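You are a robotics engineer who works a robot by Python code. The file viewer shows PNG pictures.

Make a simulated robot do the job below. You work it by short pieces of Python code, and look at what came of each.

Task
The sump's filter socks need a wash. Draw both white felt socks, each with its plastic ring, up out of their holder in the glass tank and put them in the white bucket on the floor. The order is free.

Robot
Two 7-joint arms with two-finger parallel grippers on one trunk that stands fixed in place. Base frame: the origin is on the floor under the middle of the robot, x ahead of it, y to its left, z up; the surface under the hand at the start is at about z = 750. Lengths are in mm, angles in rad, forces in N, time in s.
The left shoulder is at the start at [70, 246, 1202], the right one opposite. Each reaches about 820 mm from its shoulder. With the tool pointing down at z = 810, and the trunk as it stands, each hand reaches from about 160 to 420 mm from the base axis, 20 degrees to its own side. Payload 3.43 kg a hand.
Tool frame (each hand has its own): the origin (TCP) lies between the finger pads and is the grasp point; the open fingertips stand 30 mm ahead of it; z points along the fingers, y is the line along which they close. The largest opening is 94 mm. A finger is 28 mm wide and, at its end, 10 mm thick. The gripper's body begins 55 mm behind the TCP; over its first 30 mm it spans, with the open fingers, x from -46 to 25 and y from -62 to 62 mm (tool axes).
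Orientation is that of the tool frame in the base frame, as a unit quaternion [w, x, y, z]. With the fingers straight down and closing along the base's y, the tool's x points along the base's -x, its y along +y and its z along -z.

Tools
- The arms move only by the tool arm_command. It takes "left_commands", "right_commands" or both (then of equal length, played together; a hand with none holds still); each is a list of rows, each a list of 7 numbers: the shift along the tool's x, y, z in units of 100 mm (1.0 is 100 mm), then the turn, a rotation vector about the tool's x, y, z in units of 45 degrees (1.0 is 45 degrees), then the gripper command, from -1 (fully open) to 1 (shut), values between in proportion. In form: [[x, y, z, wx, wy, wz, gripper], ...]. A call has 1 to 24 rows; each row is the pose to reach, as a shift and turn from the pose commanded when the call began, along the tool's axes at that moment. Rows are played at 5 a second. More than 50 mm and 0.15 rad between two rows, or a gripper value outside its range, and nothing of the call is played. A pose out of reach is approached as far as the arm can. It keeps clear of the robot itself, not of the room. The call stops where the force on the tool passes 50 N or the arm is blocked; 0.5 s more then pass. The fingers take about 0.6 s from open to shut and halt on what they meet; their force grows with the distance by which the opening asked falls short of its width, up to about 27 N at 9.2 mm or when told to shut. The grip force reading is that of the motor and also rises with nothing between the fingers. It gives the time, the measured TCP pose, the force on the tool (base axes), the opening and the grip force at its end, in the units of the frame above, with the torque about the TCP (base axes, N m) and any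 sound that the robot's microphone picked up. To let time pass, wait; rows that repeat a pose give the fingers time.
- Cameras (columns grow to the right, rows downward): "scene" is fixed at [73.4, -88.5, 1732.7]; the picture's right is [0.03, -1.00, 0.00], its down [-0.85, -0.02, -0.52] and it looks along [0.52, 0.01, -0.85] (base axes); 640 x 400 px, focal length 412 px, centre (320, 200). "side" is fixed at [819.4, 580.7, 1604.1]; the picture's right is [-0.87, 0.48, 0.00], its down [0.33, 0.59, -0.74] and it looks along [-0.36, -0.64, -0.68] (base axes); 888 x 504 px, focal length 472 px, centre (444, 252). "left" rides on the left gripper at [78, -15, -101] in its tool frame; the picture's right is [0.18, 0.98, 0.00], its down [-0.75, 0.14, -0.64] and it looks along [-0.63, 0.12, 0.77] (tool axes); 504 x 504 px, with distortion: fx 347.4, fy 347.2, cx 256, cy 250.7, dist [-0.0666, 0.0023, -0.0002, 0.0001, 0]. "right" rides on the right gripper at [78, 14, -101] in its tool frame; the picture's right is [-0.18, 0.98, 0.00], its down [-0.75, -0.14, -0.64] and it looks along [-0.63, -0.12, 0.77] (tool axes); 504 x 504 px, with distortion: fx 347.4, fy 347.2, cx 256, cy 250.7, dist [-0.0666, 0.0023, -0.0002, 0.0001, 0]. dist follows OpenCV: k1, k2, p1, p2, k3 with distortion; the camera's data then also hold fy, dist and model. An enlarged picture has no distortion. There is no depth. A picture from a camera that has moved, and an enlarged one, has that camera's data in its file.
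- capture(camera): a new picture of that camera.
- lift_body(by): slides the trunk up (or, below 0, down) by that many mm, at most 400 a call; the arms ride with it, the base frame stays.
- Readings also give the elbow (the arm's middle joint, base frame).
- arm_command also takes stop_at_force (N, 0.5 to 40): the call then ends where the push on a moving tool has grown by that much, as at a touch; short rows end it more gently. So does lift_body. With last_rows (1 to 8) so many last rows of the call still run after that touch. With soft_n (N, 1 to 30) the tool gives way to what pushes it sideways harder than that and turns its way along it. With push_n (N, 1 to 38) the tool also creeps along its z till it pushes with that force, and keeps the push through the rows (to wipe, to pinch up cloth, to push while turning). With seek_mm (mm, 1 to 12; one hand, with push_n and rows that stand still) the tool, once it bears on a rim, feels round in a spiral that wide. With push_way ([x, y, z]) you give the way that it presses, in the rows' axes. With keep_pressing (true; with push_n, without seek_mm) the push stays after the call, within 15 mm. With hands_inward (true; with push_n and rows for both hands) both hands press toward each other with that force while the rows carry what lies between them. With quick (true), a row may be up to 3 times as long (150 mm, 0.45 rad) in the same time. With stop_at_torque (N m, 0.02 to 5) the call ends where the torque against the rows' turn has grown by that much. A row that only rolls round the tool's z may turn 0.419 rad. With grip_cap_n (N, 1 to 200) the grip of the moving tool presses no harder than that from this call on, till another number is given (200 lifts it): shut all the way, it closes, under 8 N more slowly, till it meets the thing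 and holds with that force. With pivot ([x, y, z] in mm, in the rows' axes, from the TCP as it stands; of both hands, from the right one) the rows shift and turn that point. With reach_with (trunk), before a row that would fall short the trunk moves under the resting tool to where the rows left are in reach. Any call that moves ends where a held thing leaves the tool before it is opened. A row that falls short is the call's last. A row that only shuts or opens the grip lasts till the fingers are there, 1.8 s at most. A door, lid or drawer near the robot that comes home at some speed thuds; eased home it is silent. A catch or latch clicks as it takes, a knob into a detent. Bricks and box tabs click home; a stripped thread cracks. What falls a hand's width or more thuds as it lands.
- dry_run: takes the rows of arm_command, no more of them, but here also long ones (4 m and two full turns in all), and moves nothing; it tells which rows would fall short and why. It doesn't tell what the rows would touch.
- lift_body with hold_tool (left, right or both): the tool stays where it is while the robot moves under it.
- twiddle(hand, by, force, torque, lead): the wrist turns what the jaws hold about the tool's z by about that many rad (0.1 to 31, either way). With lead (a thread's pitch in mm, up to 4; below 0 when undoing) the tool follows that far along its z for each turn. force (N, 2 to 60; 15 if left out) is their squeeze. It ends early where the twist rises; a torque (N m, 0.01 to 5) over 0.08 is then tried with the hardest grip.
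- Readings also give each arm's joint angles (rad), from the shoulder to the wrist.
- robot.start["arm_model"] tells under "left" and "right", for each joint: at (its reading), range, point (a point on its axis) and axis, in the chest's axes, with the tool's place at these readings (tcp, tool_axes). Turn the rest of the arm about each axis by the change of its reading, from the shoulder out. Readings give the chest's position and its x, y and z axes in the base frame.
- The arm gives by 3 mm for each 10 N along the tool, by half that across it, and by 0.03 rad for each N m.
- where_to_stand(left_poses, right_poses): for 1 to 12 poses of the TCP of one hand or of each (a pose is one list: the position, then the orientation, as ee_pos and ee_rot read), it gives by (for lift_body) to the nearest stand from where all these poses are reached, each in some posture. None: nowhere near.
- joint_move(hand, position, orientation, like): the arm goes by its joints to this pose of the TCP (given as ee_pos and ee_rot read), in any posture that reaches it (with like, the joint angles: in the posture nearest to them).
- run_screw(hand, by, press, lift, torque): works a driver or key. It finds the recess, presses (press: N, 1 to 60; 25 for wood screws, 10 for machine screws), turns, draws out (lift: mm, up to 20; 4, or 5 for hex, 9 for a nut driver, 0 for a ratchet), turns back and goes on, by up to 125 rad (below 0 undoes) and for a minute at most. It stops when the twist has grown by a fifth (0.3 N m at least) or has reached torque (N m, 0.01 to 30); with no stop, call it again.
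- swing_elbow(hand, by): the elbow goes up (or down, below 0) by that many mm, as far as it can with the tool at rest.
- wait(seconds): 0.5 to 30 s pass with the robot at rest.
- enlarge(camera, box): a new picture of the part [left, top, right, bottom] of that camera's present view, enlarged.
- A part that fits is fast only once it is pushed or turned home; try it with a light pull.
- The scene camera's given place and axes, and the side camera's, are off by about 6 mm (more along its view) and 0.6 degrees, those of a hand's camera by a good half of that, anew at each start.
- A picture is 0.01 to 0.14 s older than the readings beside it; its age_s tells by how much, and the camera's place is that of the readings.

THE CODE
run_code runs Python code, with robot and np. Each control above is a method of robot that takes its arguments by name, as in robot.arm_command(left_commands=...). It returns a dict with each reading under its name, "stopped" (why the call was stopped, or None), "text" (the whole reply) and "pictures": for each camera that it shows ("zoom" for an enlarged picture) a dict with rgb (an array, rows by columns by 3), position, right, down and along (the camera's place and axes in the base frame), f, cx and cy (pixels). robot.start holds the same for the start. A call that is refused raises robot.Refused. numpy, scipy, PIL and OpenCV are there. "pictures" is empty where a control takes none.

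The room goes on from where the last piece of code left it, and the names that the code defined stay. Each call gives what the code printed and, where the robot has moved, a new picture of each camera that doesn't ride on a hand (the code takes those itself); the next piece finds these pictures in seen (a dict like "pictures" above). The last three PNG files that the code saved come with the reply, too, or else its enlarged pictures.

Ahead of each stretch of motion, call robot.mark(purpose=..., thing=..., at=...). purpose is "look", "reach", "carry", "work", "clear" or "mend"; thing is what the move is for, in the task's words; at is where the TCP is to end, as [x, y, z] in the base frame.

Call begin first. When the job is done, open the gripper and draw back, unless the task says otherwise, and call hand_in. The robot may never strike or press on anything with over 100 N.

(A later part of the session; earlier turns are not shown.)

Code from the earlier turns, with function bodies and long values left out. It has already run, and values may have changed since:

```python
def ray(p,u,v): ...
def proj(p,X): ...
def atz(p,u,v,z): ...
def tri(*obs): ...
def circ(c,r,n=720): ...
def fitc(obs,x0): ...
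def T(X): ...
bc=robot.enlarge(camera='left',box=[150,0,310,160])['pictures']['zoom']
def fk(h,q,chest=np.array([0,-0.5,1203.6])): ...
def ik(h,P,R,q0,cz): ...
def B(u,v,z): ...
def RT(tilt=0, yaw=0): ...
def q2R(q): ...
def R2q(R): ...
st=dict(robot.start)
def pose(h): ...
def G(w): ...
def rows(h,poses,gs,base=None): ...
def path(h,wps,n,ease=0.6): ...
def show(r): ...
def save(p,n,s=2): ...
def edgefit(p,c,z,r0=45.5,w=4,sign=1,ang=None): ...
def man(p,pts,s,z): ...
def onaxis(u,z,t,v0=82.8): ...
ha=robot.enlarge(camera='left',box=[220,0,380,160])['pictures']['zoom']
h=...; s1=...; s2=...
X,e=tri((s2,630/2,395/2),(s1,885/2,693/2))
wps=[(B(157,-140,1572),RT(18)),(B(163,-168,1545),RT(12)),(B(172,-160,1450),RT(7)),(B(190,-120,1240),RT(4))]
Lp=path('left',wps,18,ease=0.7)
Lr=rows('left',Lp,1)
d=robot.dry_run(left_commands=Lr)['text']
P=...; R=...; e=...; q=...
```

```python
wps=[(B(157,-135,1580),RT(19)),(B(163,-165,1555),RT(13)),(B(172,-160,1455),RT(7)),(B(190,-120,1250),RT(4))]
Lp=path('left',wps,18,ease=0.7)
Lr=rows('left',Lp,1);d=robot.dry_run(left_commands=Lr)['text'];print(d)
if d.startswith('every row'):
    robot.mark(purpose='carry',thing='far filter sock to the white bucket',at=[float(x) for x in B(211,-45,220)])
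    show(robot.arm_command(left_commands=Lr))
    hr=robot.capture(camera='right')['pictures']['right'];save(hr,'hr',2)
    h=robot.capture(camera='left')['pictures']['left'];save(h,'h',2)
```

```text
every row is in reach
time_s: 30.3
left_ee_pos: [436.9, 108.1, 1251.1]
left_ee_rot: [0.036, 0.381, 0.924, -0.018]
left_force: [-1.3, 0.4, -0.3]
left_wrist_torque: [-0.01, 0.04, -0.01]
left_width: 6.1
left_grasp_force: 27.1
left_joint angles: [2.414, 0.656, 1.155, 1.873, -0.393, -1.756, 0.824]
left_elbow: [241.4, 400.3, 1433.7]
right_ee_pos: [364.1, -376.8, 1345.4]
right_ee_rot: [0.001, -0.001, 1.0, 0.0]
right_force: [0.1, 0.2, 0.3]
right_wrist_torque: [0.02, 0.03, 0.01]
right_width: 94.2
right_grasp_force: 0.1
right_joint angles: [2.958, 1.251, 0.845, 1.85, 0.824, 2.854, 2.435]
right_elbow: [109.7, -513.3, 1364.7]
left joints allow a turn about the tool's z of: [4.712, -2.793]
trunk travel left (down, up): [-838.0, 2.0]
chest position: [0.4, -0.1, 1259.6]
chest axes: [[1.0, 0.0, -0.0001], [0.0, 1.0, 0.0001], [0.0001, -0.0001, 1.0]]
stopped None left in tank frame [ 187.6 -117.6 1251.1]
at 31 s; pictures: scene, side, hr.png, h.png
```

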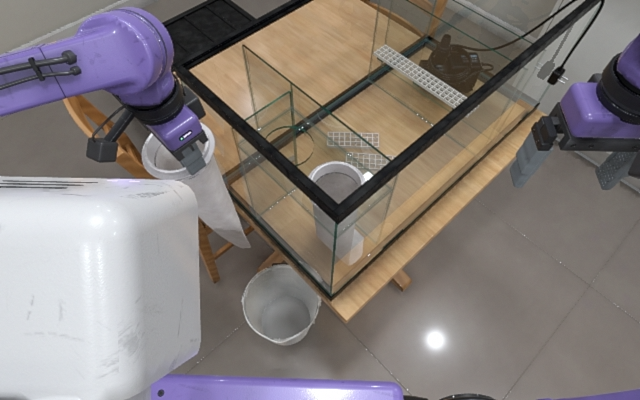

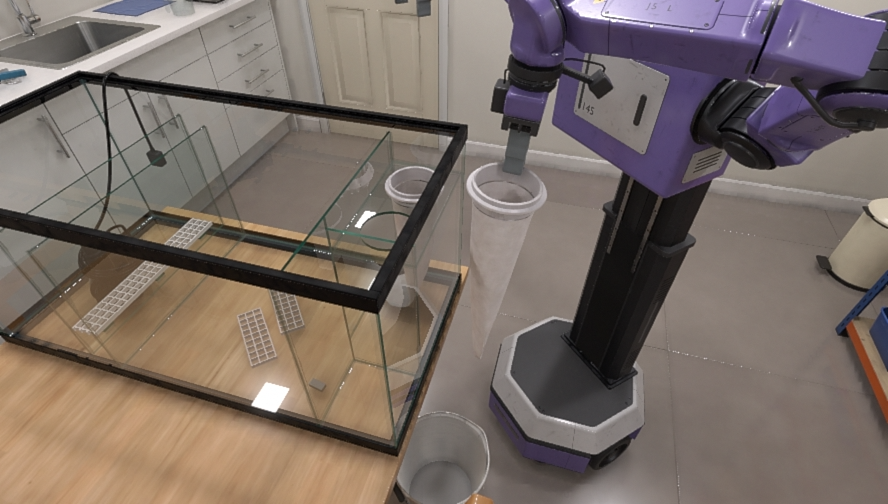

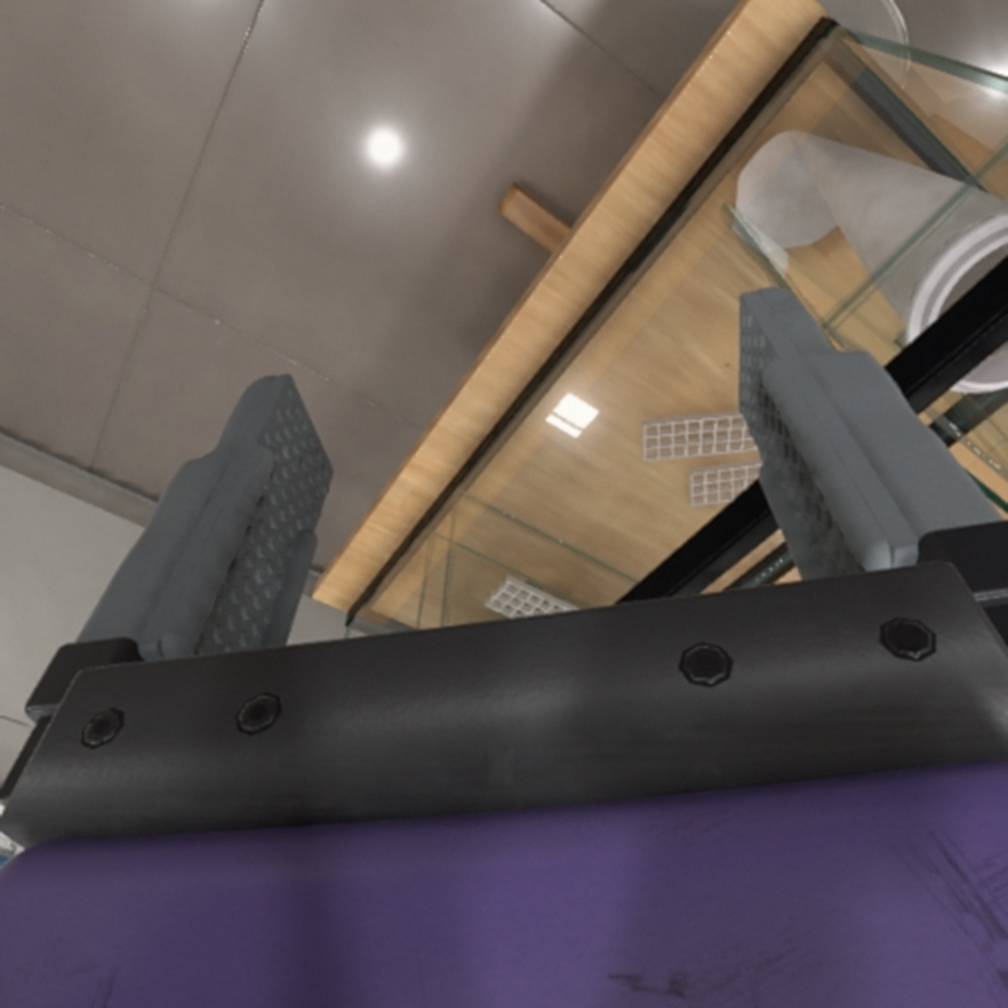

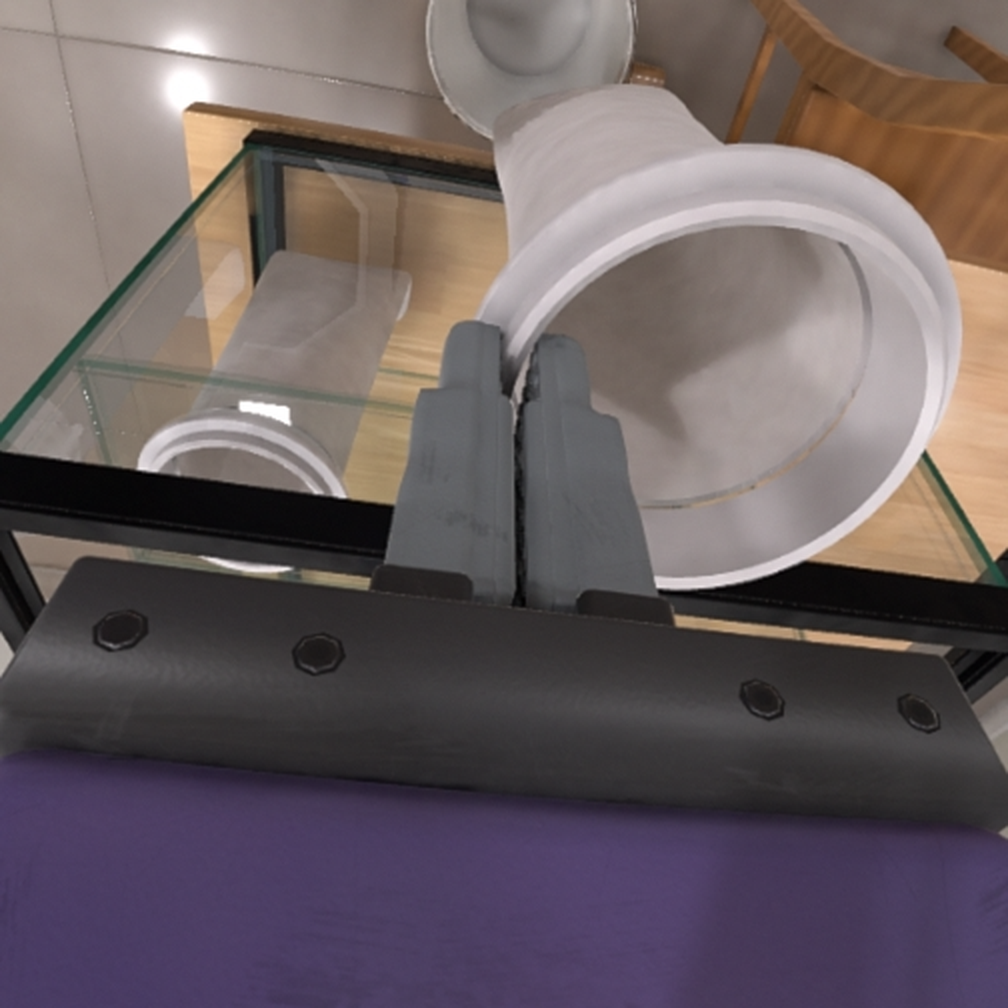

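```python
r=robot.lift_body(by=-400);print(r['stopped'],r['left_ee_pos'],r['left_force'],r['right_force'])
if r['stopped'] is None: r=robot.lift_body(by=-130)
show(r)
hr=robot.capture(camera='right')['pictures']['right'];save(hr,'hr',2)
h=robot.capture(camera='left')['pictures']['left'];save(h,'h',2)
s1=robot.enlarge(camera='side',box=[330,260,620,504])['pictures']['zoom'];save(s1,'s1')
```

```text
None [435.6, 108.1, 850.8] [0.3, 0.4, -0.9] [0.1, 0.5, -0.3]
time_s: 38.8
left_ee_pos: [437.0, 109.2, 722.4]
left_ee_rot: [0.036, 0.381, 0.924, -0.018]
left_force: [0.2, 0.4, -0.8]
left_wrist_torque: [0.01, 0.07, 0.02]
left_width: 6.1
left_grasp_force: 26.7
left_joint angles: [2.409, 0.656, 1.162, 1.871, -0.393, -1.761, 0.829]
left_elbow: [241.6, 400.1, 904.8]
right_ee_pos: [365.6, -377.1, 816.7]
right_ee_rot: [0.001, -0.001, 1.0, 0.0]
right_force: [0.0, 1.7, 0.0]
right_wrist_torque: [0.04, -0.02, -0.03]
right_width: 94.2
right_grasp_force: 0.0
right_joint angles: [2.958, 1.248, 0.848, 1.847, 0.822, 2.859, 2.429]
right_elbow: [110.9, -513.0, 838.2]
trunk travel left (down, up): [-308.0, 532.0]
chest position: [0.3, 0.6, 727.9]
chest axes: [[1.0, 0.0, -0.0003], [0.0, 1.0, 0.0001], [0.0003, -0.0001, 1.0]]
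stopped None left in tank frame [ 188.5 -118.3  722.4]
at 39 s; pictures: scene, side, hr.png, h.png, s1.png
```

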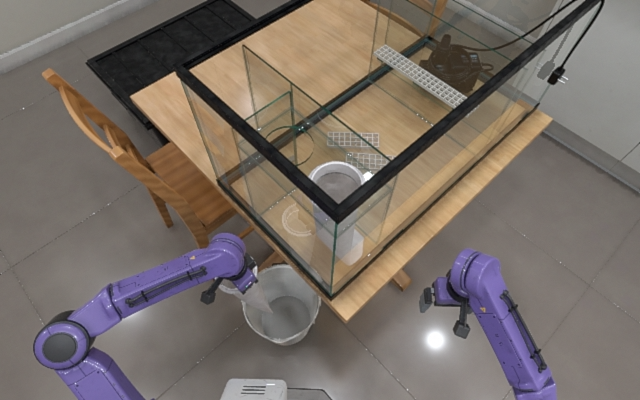

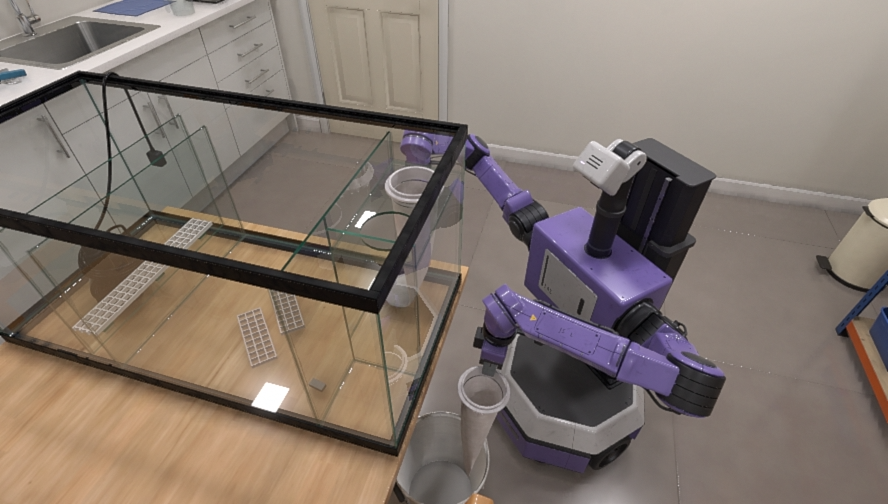

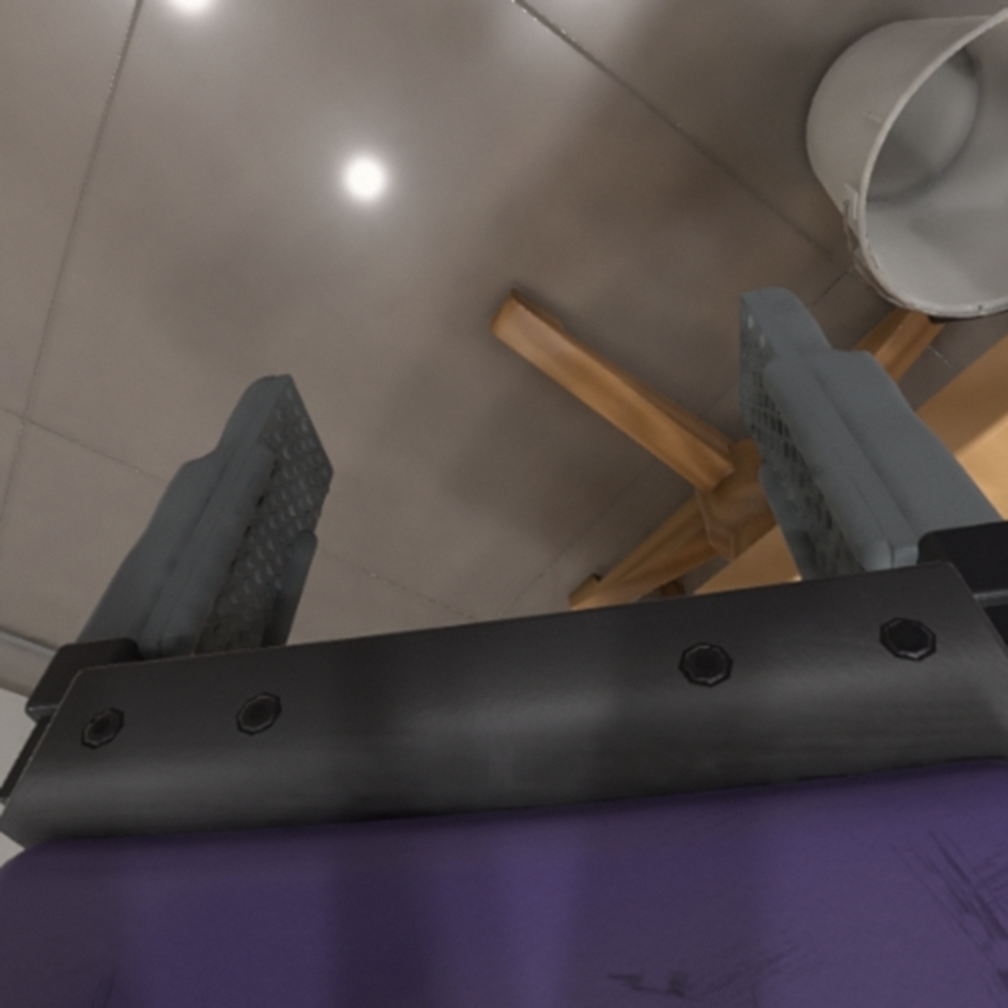

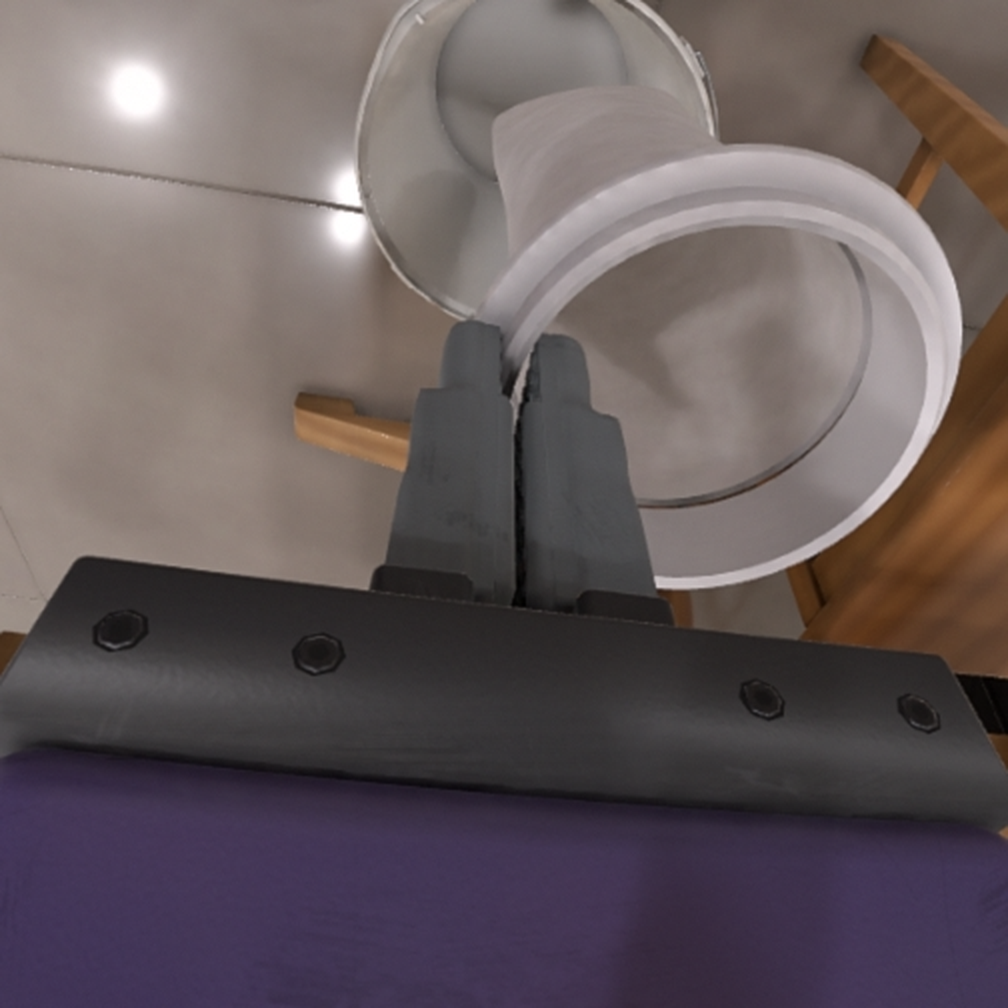

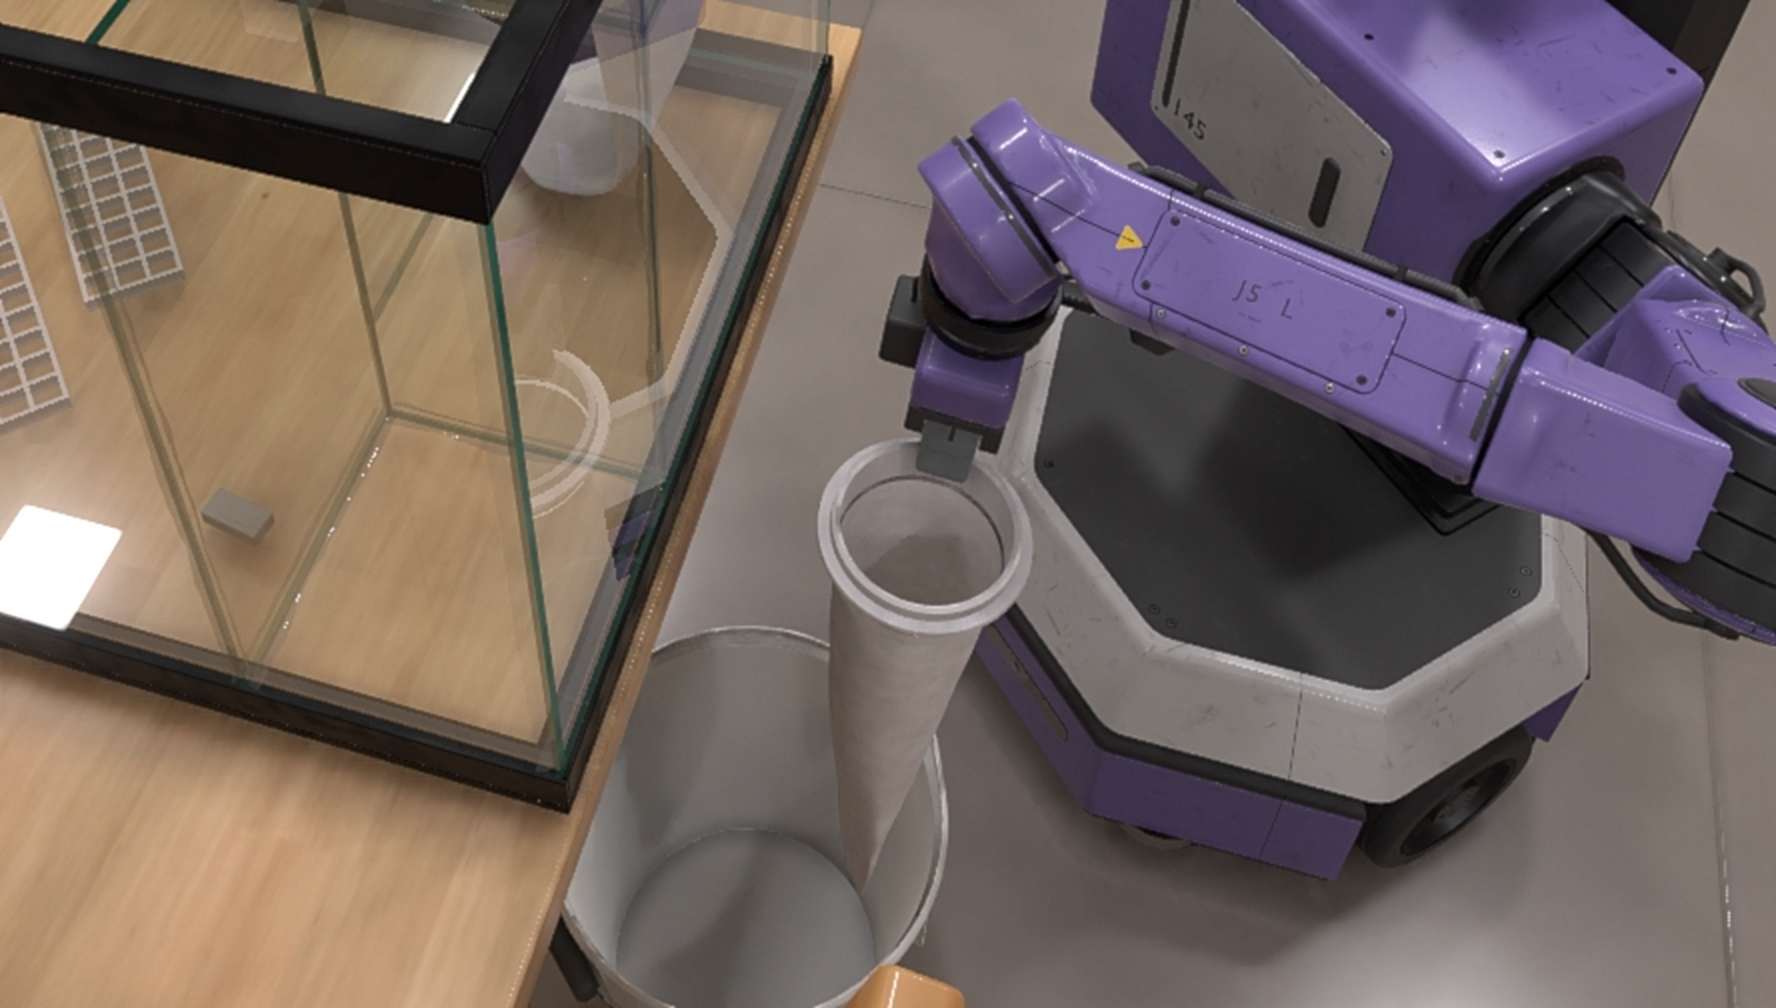

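```python
ol=(h,[(357,160),(375,60),(410,5),(390,262),(465,317),(650,8),(690,60),(714,125)],2)
orr=(hr,[(862,215),(880,140),(925,72),(1000,18),(885,285),(940,314),(1000,310)],2)
oc=(bc,[(168,200),(775,240),(500,598),(700,25),(230,12),(690,510),(330,548)],2)
for o in ([ol,orr],[ol,oc],[ol,orr,oc]):
    f=fitc(o,[530,57,270,136]);print(f[0],T(f[0][:3]),abs(f[1]).max())
f=man(h,[(437,90),(450,35),(480,2),(460,158),(495,182),(610,25),(628,75)],2,8);print(T(f))
```

```text
[525.158  57.072 270.486 136.056] [213.5 -19.  270.5] 3.6
[533.649  50.1   239.452 141.637] [214.5  -8.  239.5] 5.4
[526.992  54.647 270.833 135.742] [213.  -16.  270.8] 5.7
[216.  -12.5 100.5]
at 39 s; pictures: none, as the robot has not moved
```

```python
wps=[(B(193,-103,655),RT(10)),(B(198,-90,520),RT(12)),(B(200,-72,385),RT(11))]
Lp=path('left',wps,15,ease=0.6)
Lr=rows('left',Lp,1);d=robot.dry_run(left_commands=Lr+rows('left',[(B(202,-50,300),RT(9)),(B(202,-40,210),RT(8))],1))['text'];print(d)
if d.startswith('every row'):
    robot.mark(purpose='carry',thing='far filter sock into the white bucket',at=[float(x) for x in B(202,-40,220)])
    show(robot.arm_command(left_commands=Lr))
    h=robot.capture(camera='left')['pictures']['left'];save(h,'h',2)
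    s1=robot.enlarge(camera='side',box=[350,360,600,504])['pictures']['zoom'];save(s1,'s1')
    s2=robot.enlarge(camera='scene',box=[180,230,372,360])['pictures']['zoom'];save(s2,'s2')
```

```text
every row is in reach
time_s: 42.2
left_ee_pos: [476.3, 83.8, 382.1]
left_ee_rot: [0.088, 0.379, 0.921, -0.032]
left_force: [0.5, 0.9, -0.2]
left_wrist_torque: [0.04, 0.04, 0.03]
left_width: 6.1
left_grasp_force: 26.3
left_joint angles: [1.731, 0.503, 0.925, 1.806, -1.424, -0.965, 0.803]
left_elbow: [335.6, 364.1, 751.2]
right_ee_pos: [365.6, -377.2, 816.3]
right_ee_rot: [0.001, -0.001, 1.0, 0.0]
right_force: [0.3, -0.2, 0.9]
right_wrist_torque: [-0.02, 0.01, -0.01]
right_width: 94.2
right_grasp_force: 0.2
right_joint angles: [2.957, 1.25, 0.85, 1.848, 0.822, 2.857, 2.431]
right_elbow: [110.3, -515.1, 835.6]
left joints allow a turn about the tool's z of: [3.84, -3.84]
trunk travel left (down, up): [-308.0, 532.0]
chest position: [0.3, 0.6, 728.2]
chest axes: [[1.0, 0.0, -0.0002], [0.0, 1.0, 0.0002], [0.0002, -0.0002, 1.0]]
stopped None left in tank frame [198.1 -72.5 382.1]
at 42 s; pictures: scene, side, h.png, s1.png, s2.png
```

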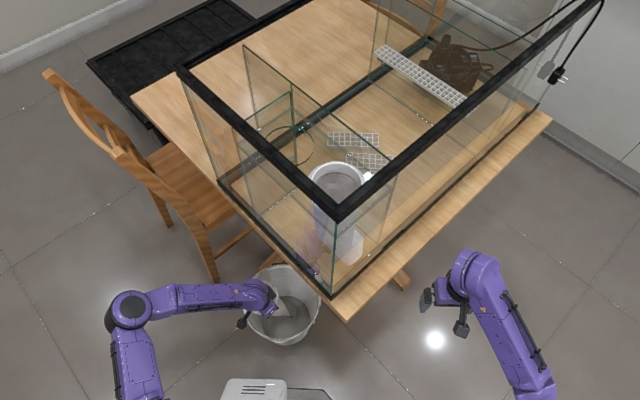

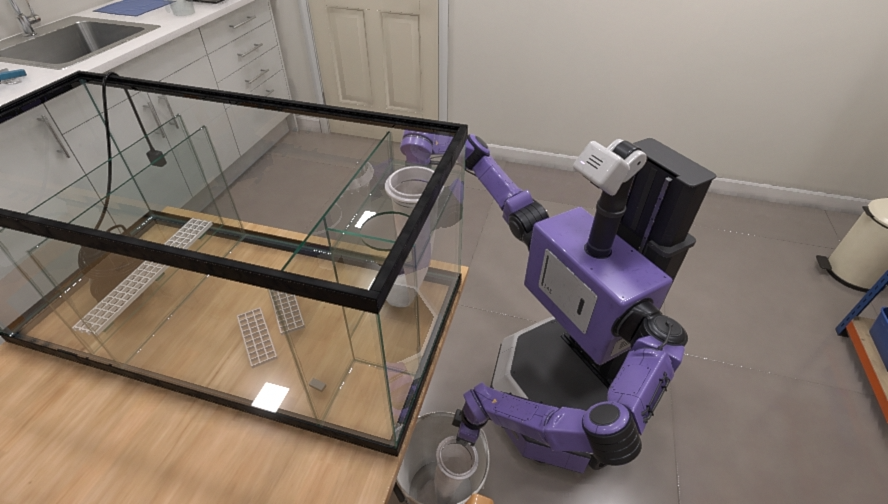

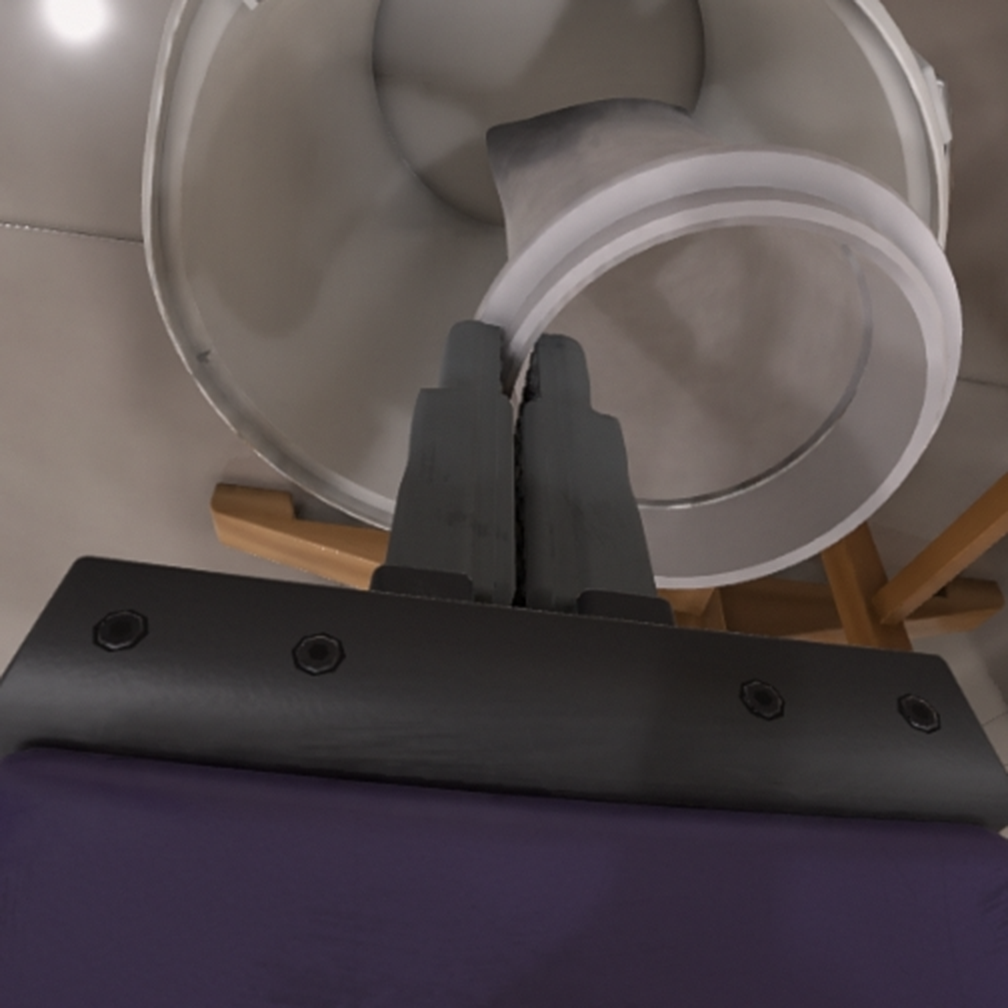

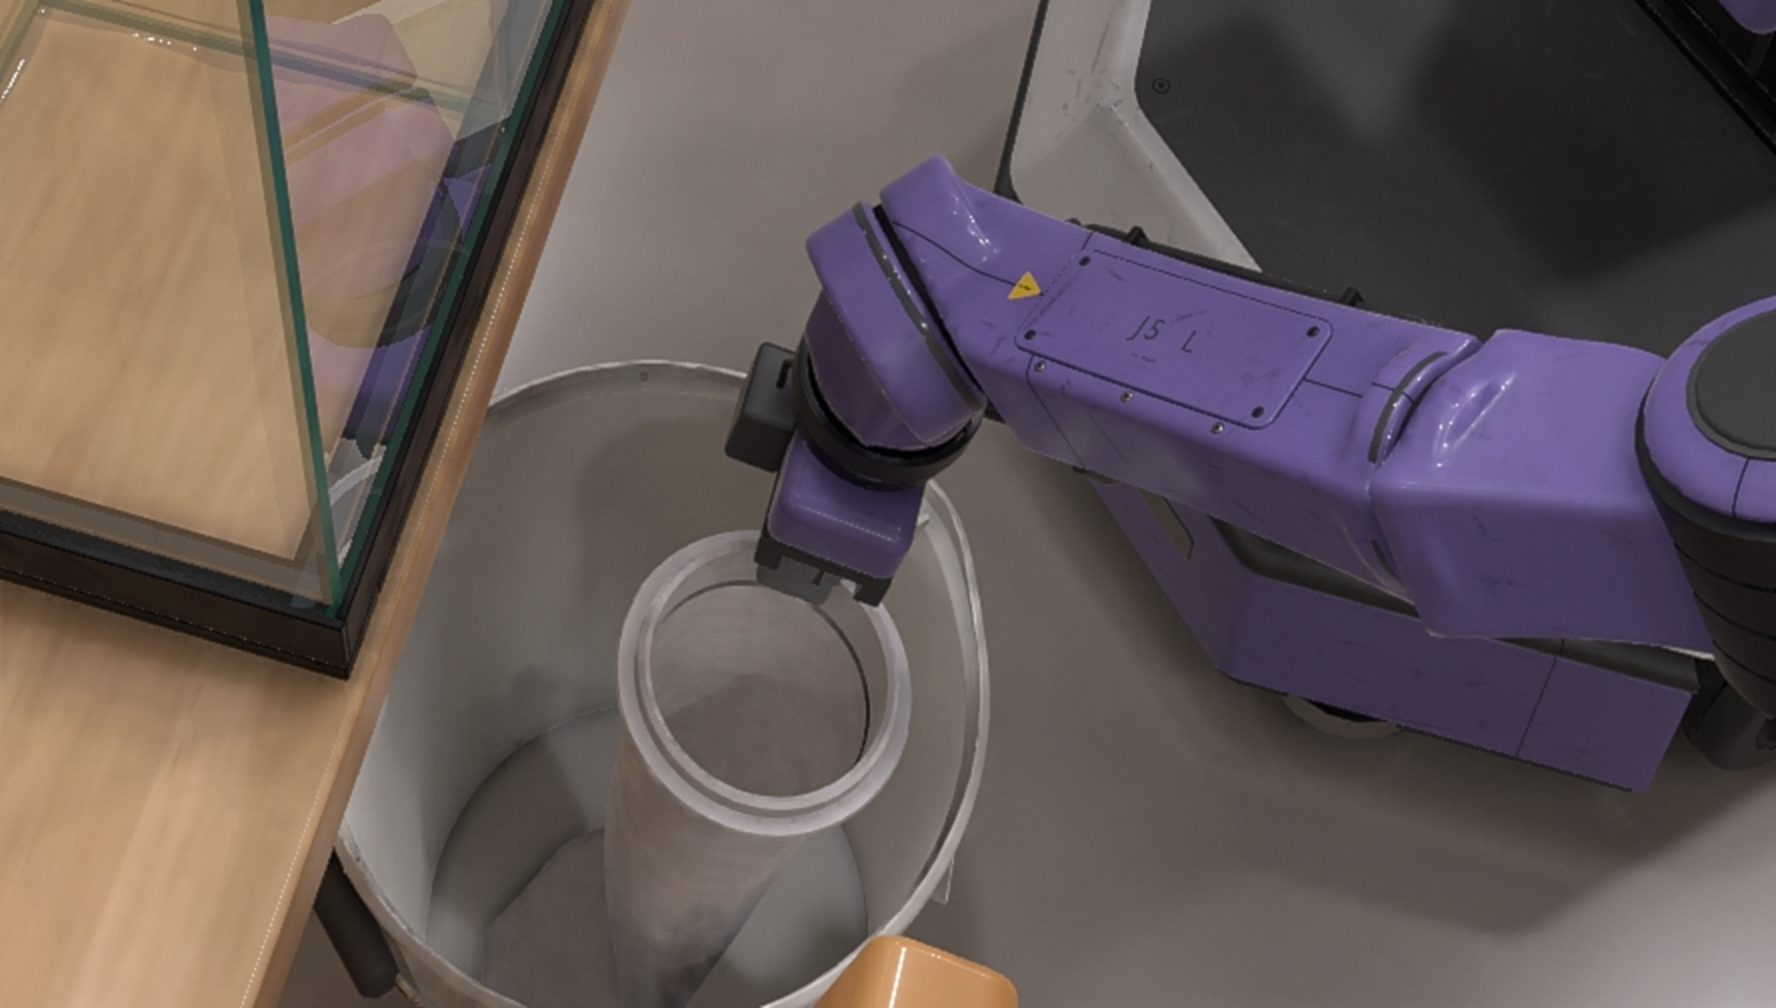

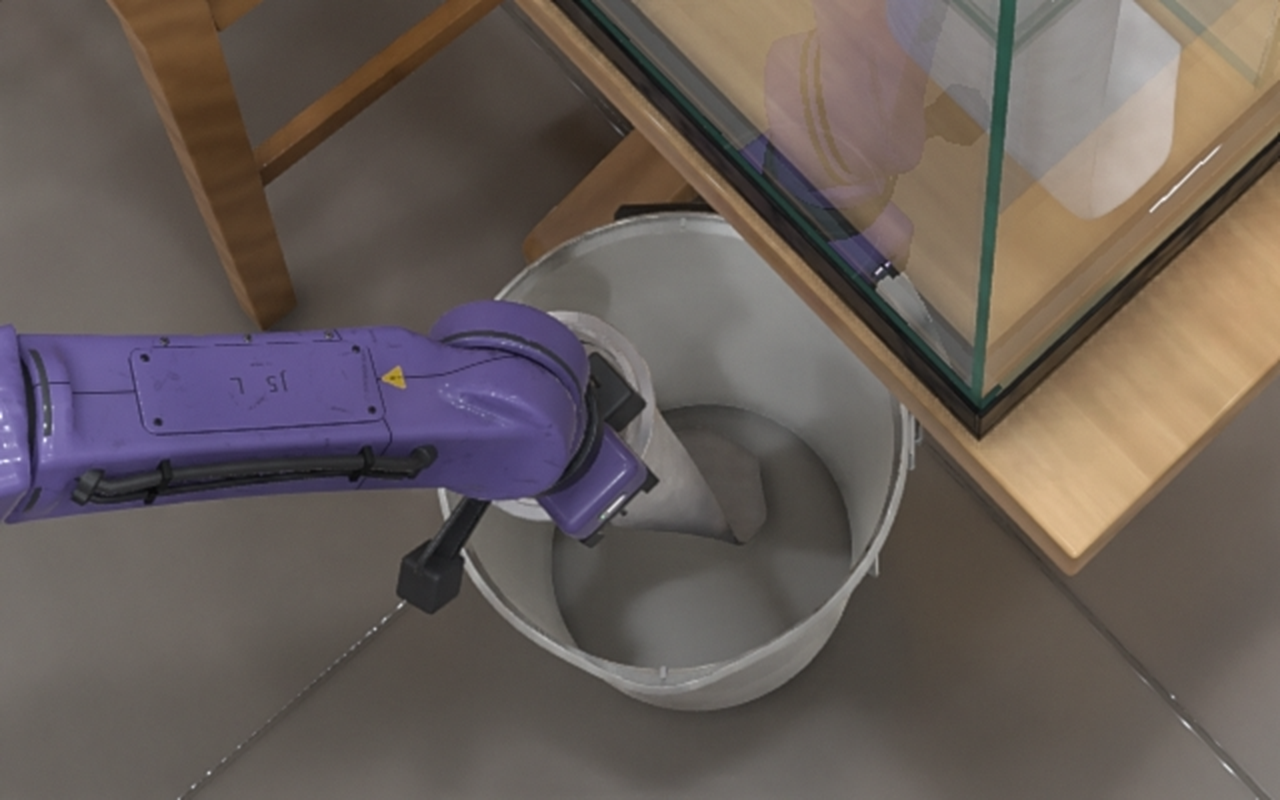

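```python
wps=[(B(201,-48,305),RT(9)),(B(202,-36,215),RT(6))]
Lp=path('left',wps,12,ease=0.0)
show(robot.arm_command(left_commands=rows('left',Lp,1),stop_at_force=4))
h=robot.capture(camera='left')['pictures']['left'];save(h,'h',2)
s1=robot.enlarge(camera='side',box=[350,380,570,504])['pictures']['zoom'];save(s1,'s1')
s2=robot.enlarge(camera='scene',box=[200,240,372,360])['pictures']['zoom'];save(s2,'s2')
```

```text
time_s: 49.8
left_ee_pos: [504.6, 63.0, 218.4]
left_ee_rot: [0.05, 0.38, 0.923, -0.022]
left_force: [-0.4, -0.8, 0.6]
left_wrist_torque: [-0.01, 0.03, -0.01]
left_width: 6.1
left_grasp_force: 27.0
left_joint angles: [1.293, 0.192, 0.932, 1.159, -1.389, -0.848, 0.529]
left_elbow: [345.6, 280.5, 632.2]
right_ee_pos: [365.6, -377.2, 816.3]
right_ee_rot: [0.001, -0.001, 1.0, 0.0]
right_force: [0.7, 0.0, -0.1]
right_wrist_torque: [0.01, 0.02, -0.03]
right_width: 94.2
right_grasp_force: 0.0
right_joint angles: [2.957, 1.25, 0.848, 1.848, 0.822, 2.859, 2.429]
right_elbow: [110.3, -515.1, 835.6]
left joints allow a turn about the tool's z of: [3.491, -3.491]
trunk travel left (down, up): [-308.0, 532.0]
chest position: [0.2, 0.6, 727.7]
chest axes: [[1.0, 0.0, -0.0001], [0.0, 1.0, 0.0002], [0.0001, -0.0002, 1.0]]
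stopped None left in tank frame [203.2 -37.8 218.4]
at 50 s; pictures: scene, side, h.png, s1.png, s2.png
```

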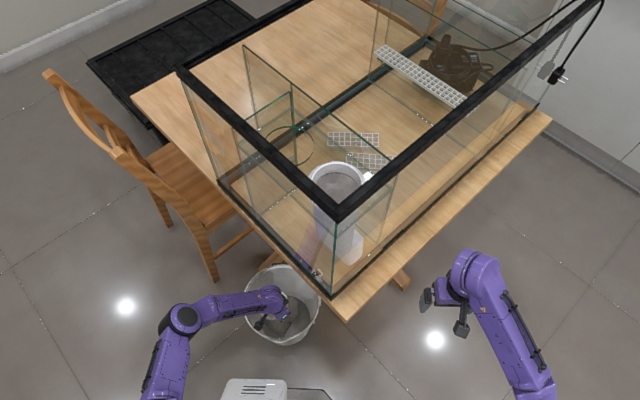

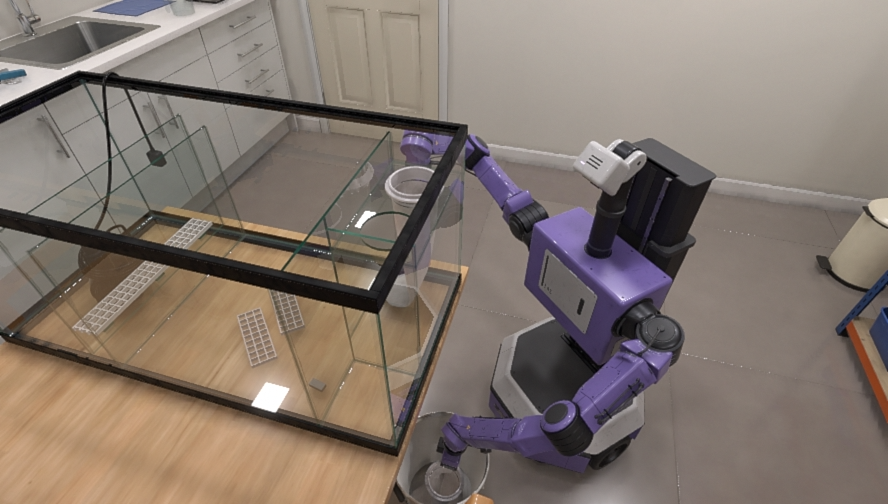

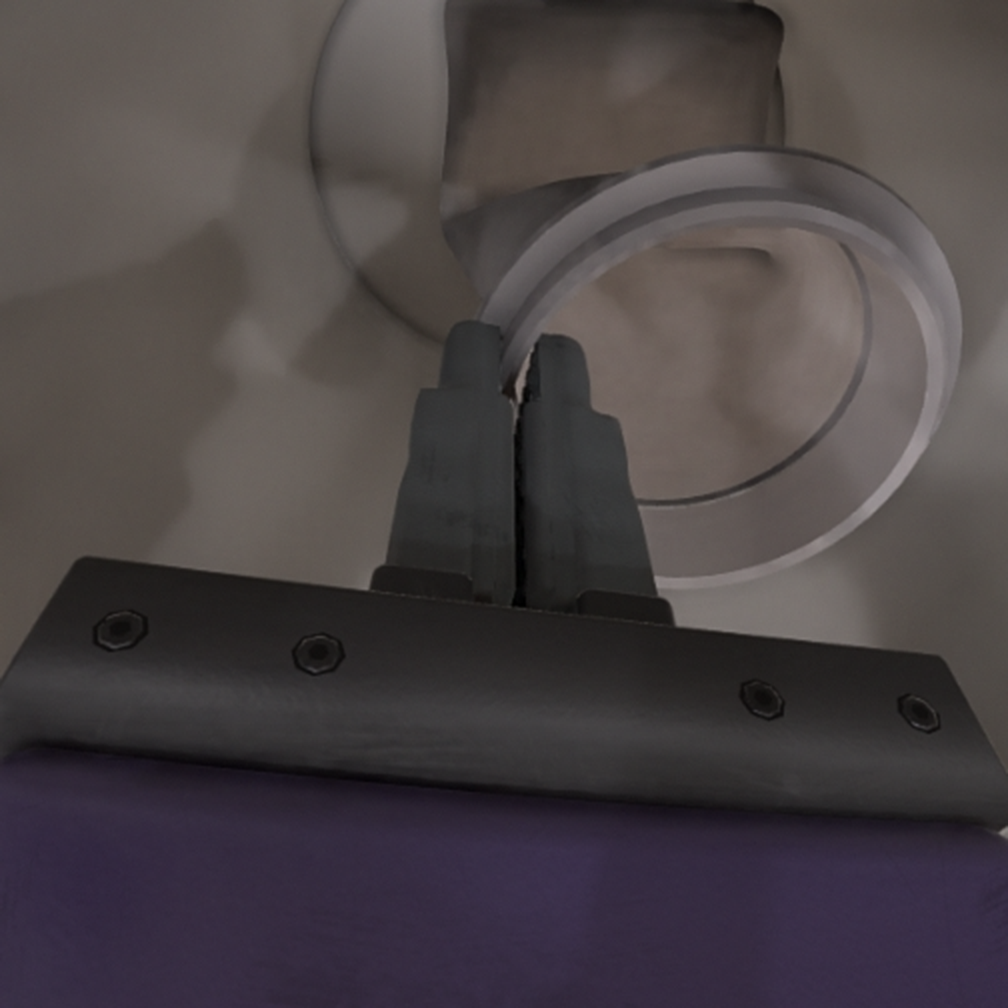

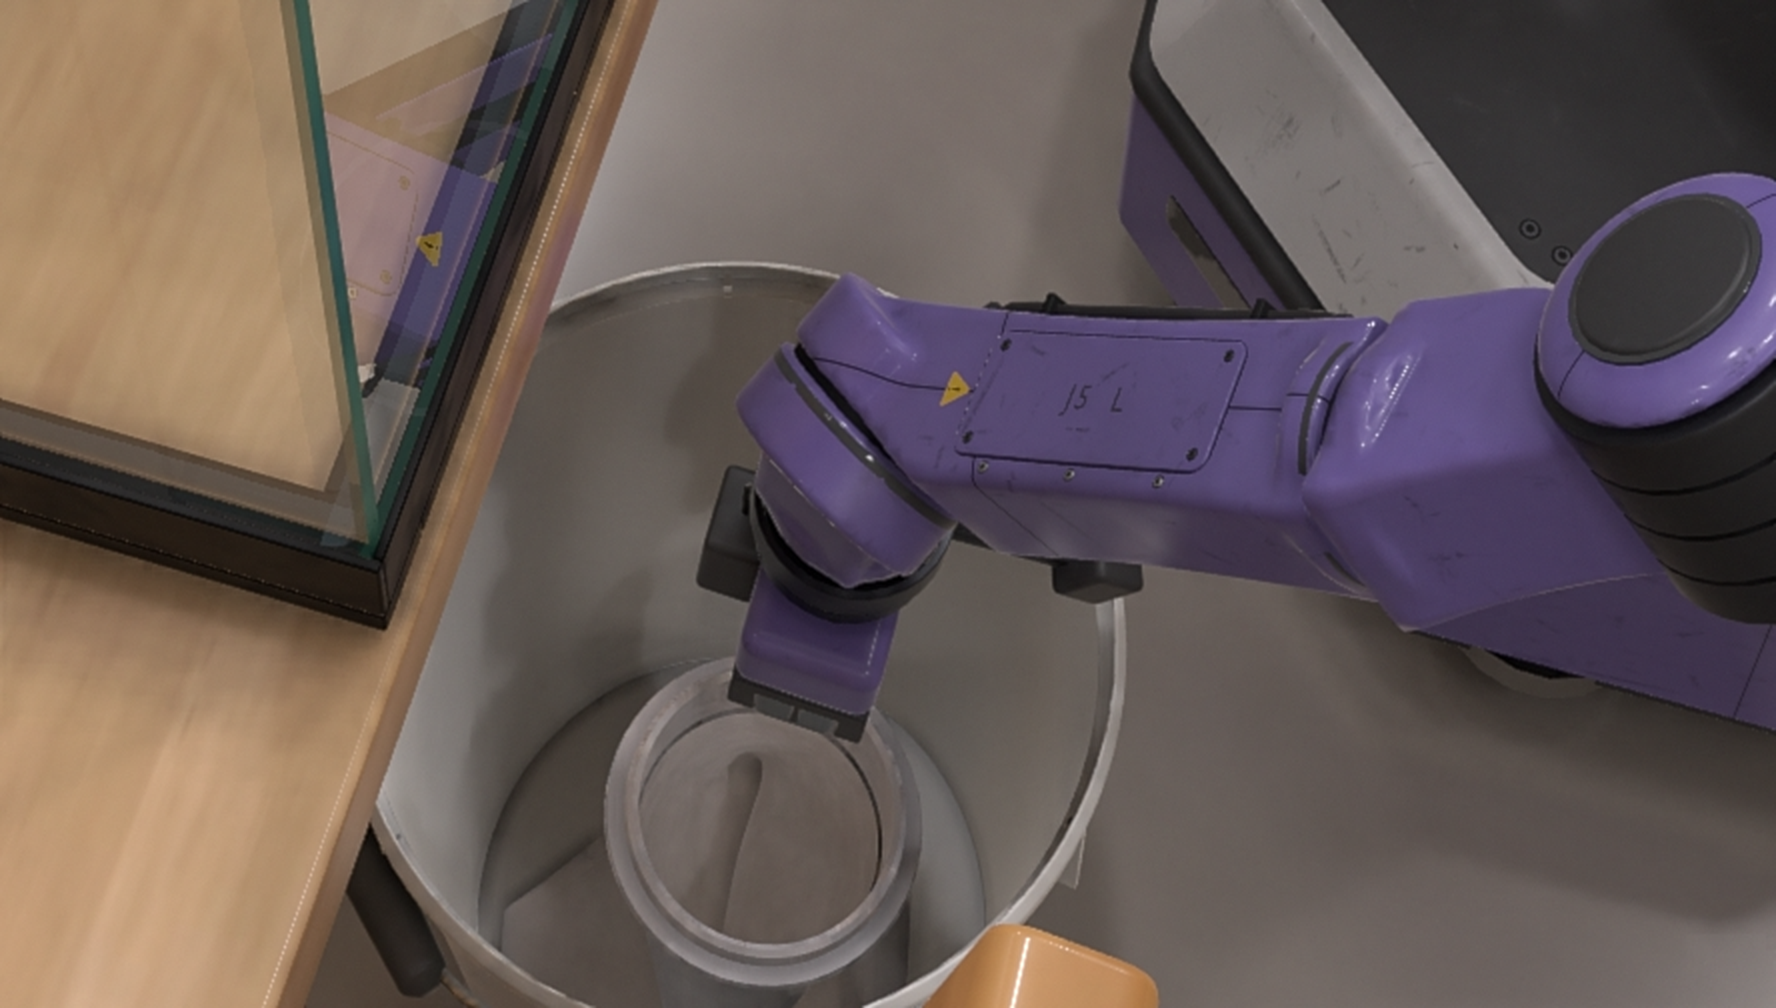

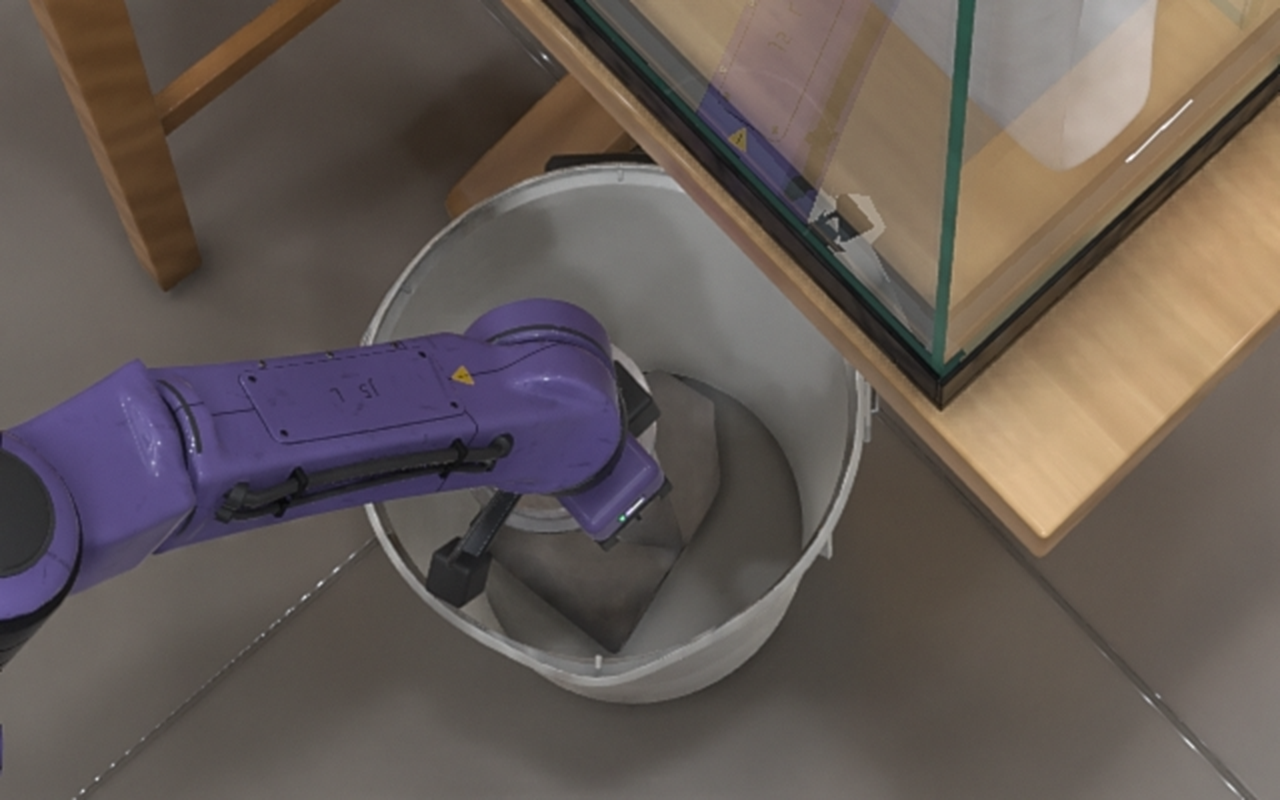

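```python
wps=[(B(200,-48,310),RT(5)),(B(180,-100,480),RT(2)),(B(150,-112,725),RT(0))]
Lp=path('left',wps,15,ease=0.7)
Lr=[[0,0,0,0,0,0,G(30)]]+rows('left',Lp,G(30));d=robot.dry_run(left_commands=Lr)['text'];print(d)
if d.startswith('every row'):
    robot.mark(purpose='clear',thing='far filter sock, now in the bucket',at=[float(x) for x in wps[-1][0]])
    show(robot.arm_command(left_commands=Lr))
    h=robot.capture(camera='left')['pictures']['left'];save(h,'h',2)
    s1=robot.enlarge(camera='side',box=[350,380,570,504])['pictures']['zoom'];save(s1,'s1')
    s2=robot.enlarge(camera='scene',box=[200,240,372,360])['pictures']['zoom'];save(s2,'s2')
```

```text
every row is in reach
time_s: 53.9
left_ee_pos: [416.3, 76.5, 723.9]
left_ee_rot: [0.0, 0.379, 0.926, 0.0]
left_force: [-0.1, 0.1, 0.6]
left_wrist_torque: [0.0, 0.02, -0.01]
left_width: 30.3
left_grasp_force: 0.0
left_joint angles: [2.424, 0.529, 1.178, 1.831, -0.286, -1.812, 0.918]
left_elbow: [255.0, 366.4, 918.3]
right_ee_pos: [365.6, -377.1, 816.4]
right_ee_rot: [0.001, -0.001, 1.0, 0.0]
right_force: [0.1, 0.1, -1.1]
right_wrist_torque: [0.02, -0.01, 0.0]
right_width: 94.2
right_grasp_force: 0.0
right_joint angles: [2.958, 1.248, 0.848, 1.847, 0.822, 2.861, 2.428]
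right_elbow: [110.3, -515.1, 835.6]
left joints allow a turn about the tool's z of: [4.887, -2.793]
trunk travel left (down, up): [-308.0, 532.0]
chest position: [0.2, -0.7, 728.2]
chest axes: [[1.0, 0.0, -0.0001], [0.0, 1.0, 0.0001], [0.0001, -0.0001, 1.0]]
stopped None left in tank frame [ 150.7 -110.   723.9]
at 54 s; pictures: scene, side, h.png, s1.png, s2.png
```

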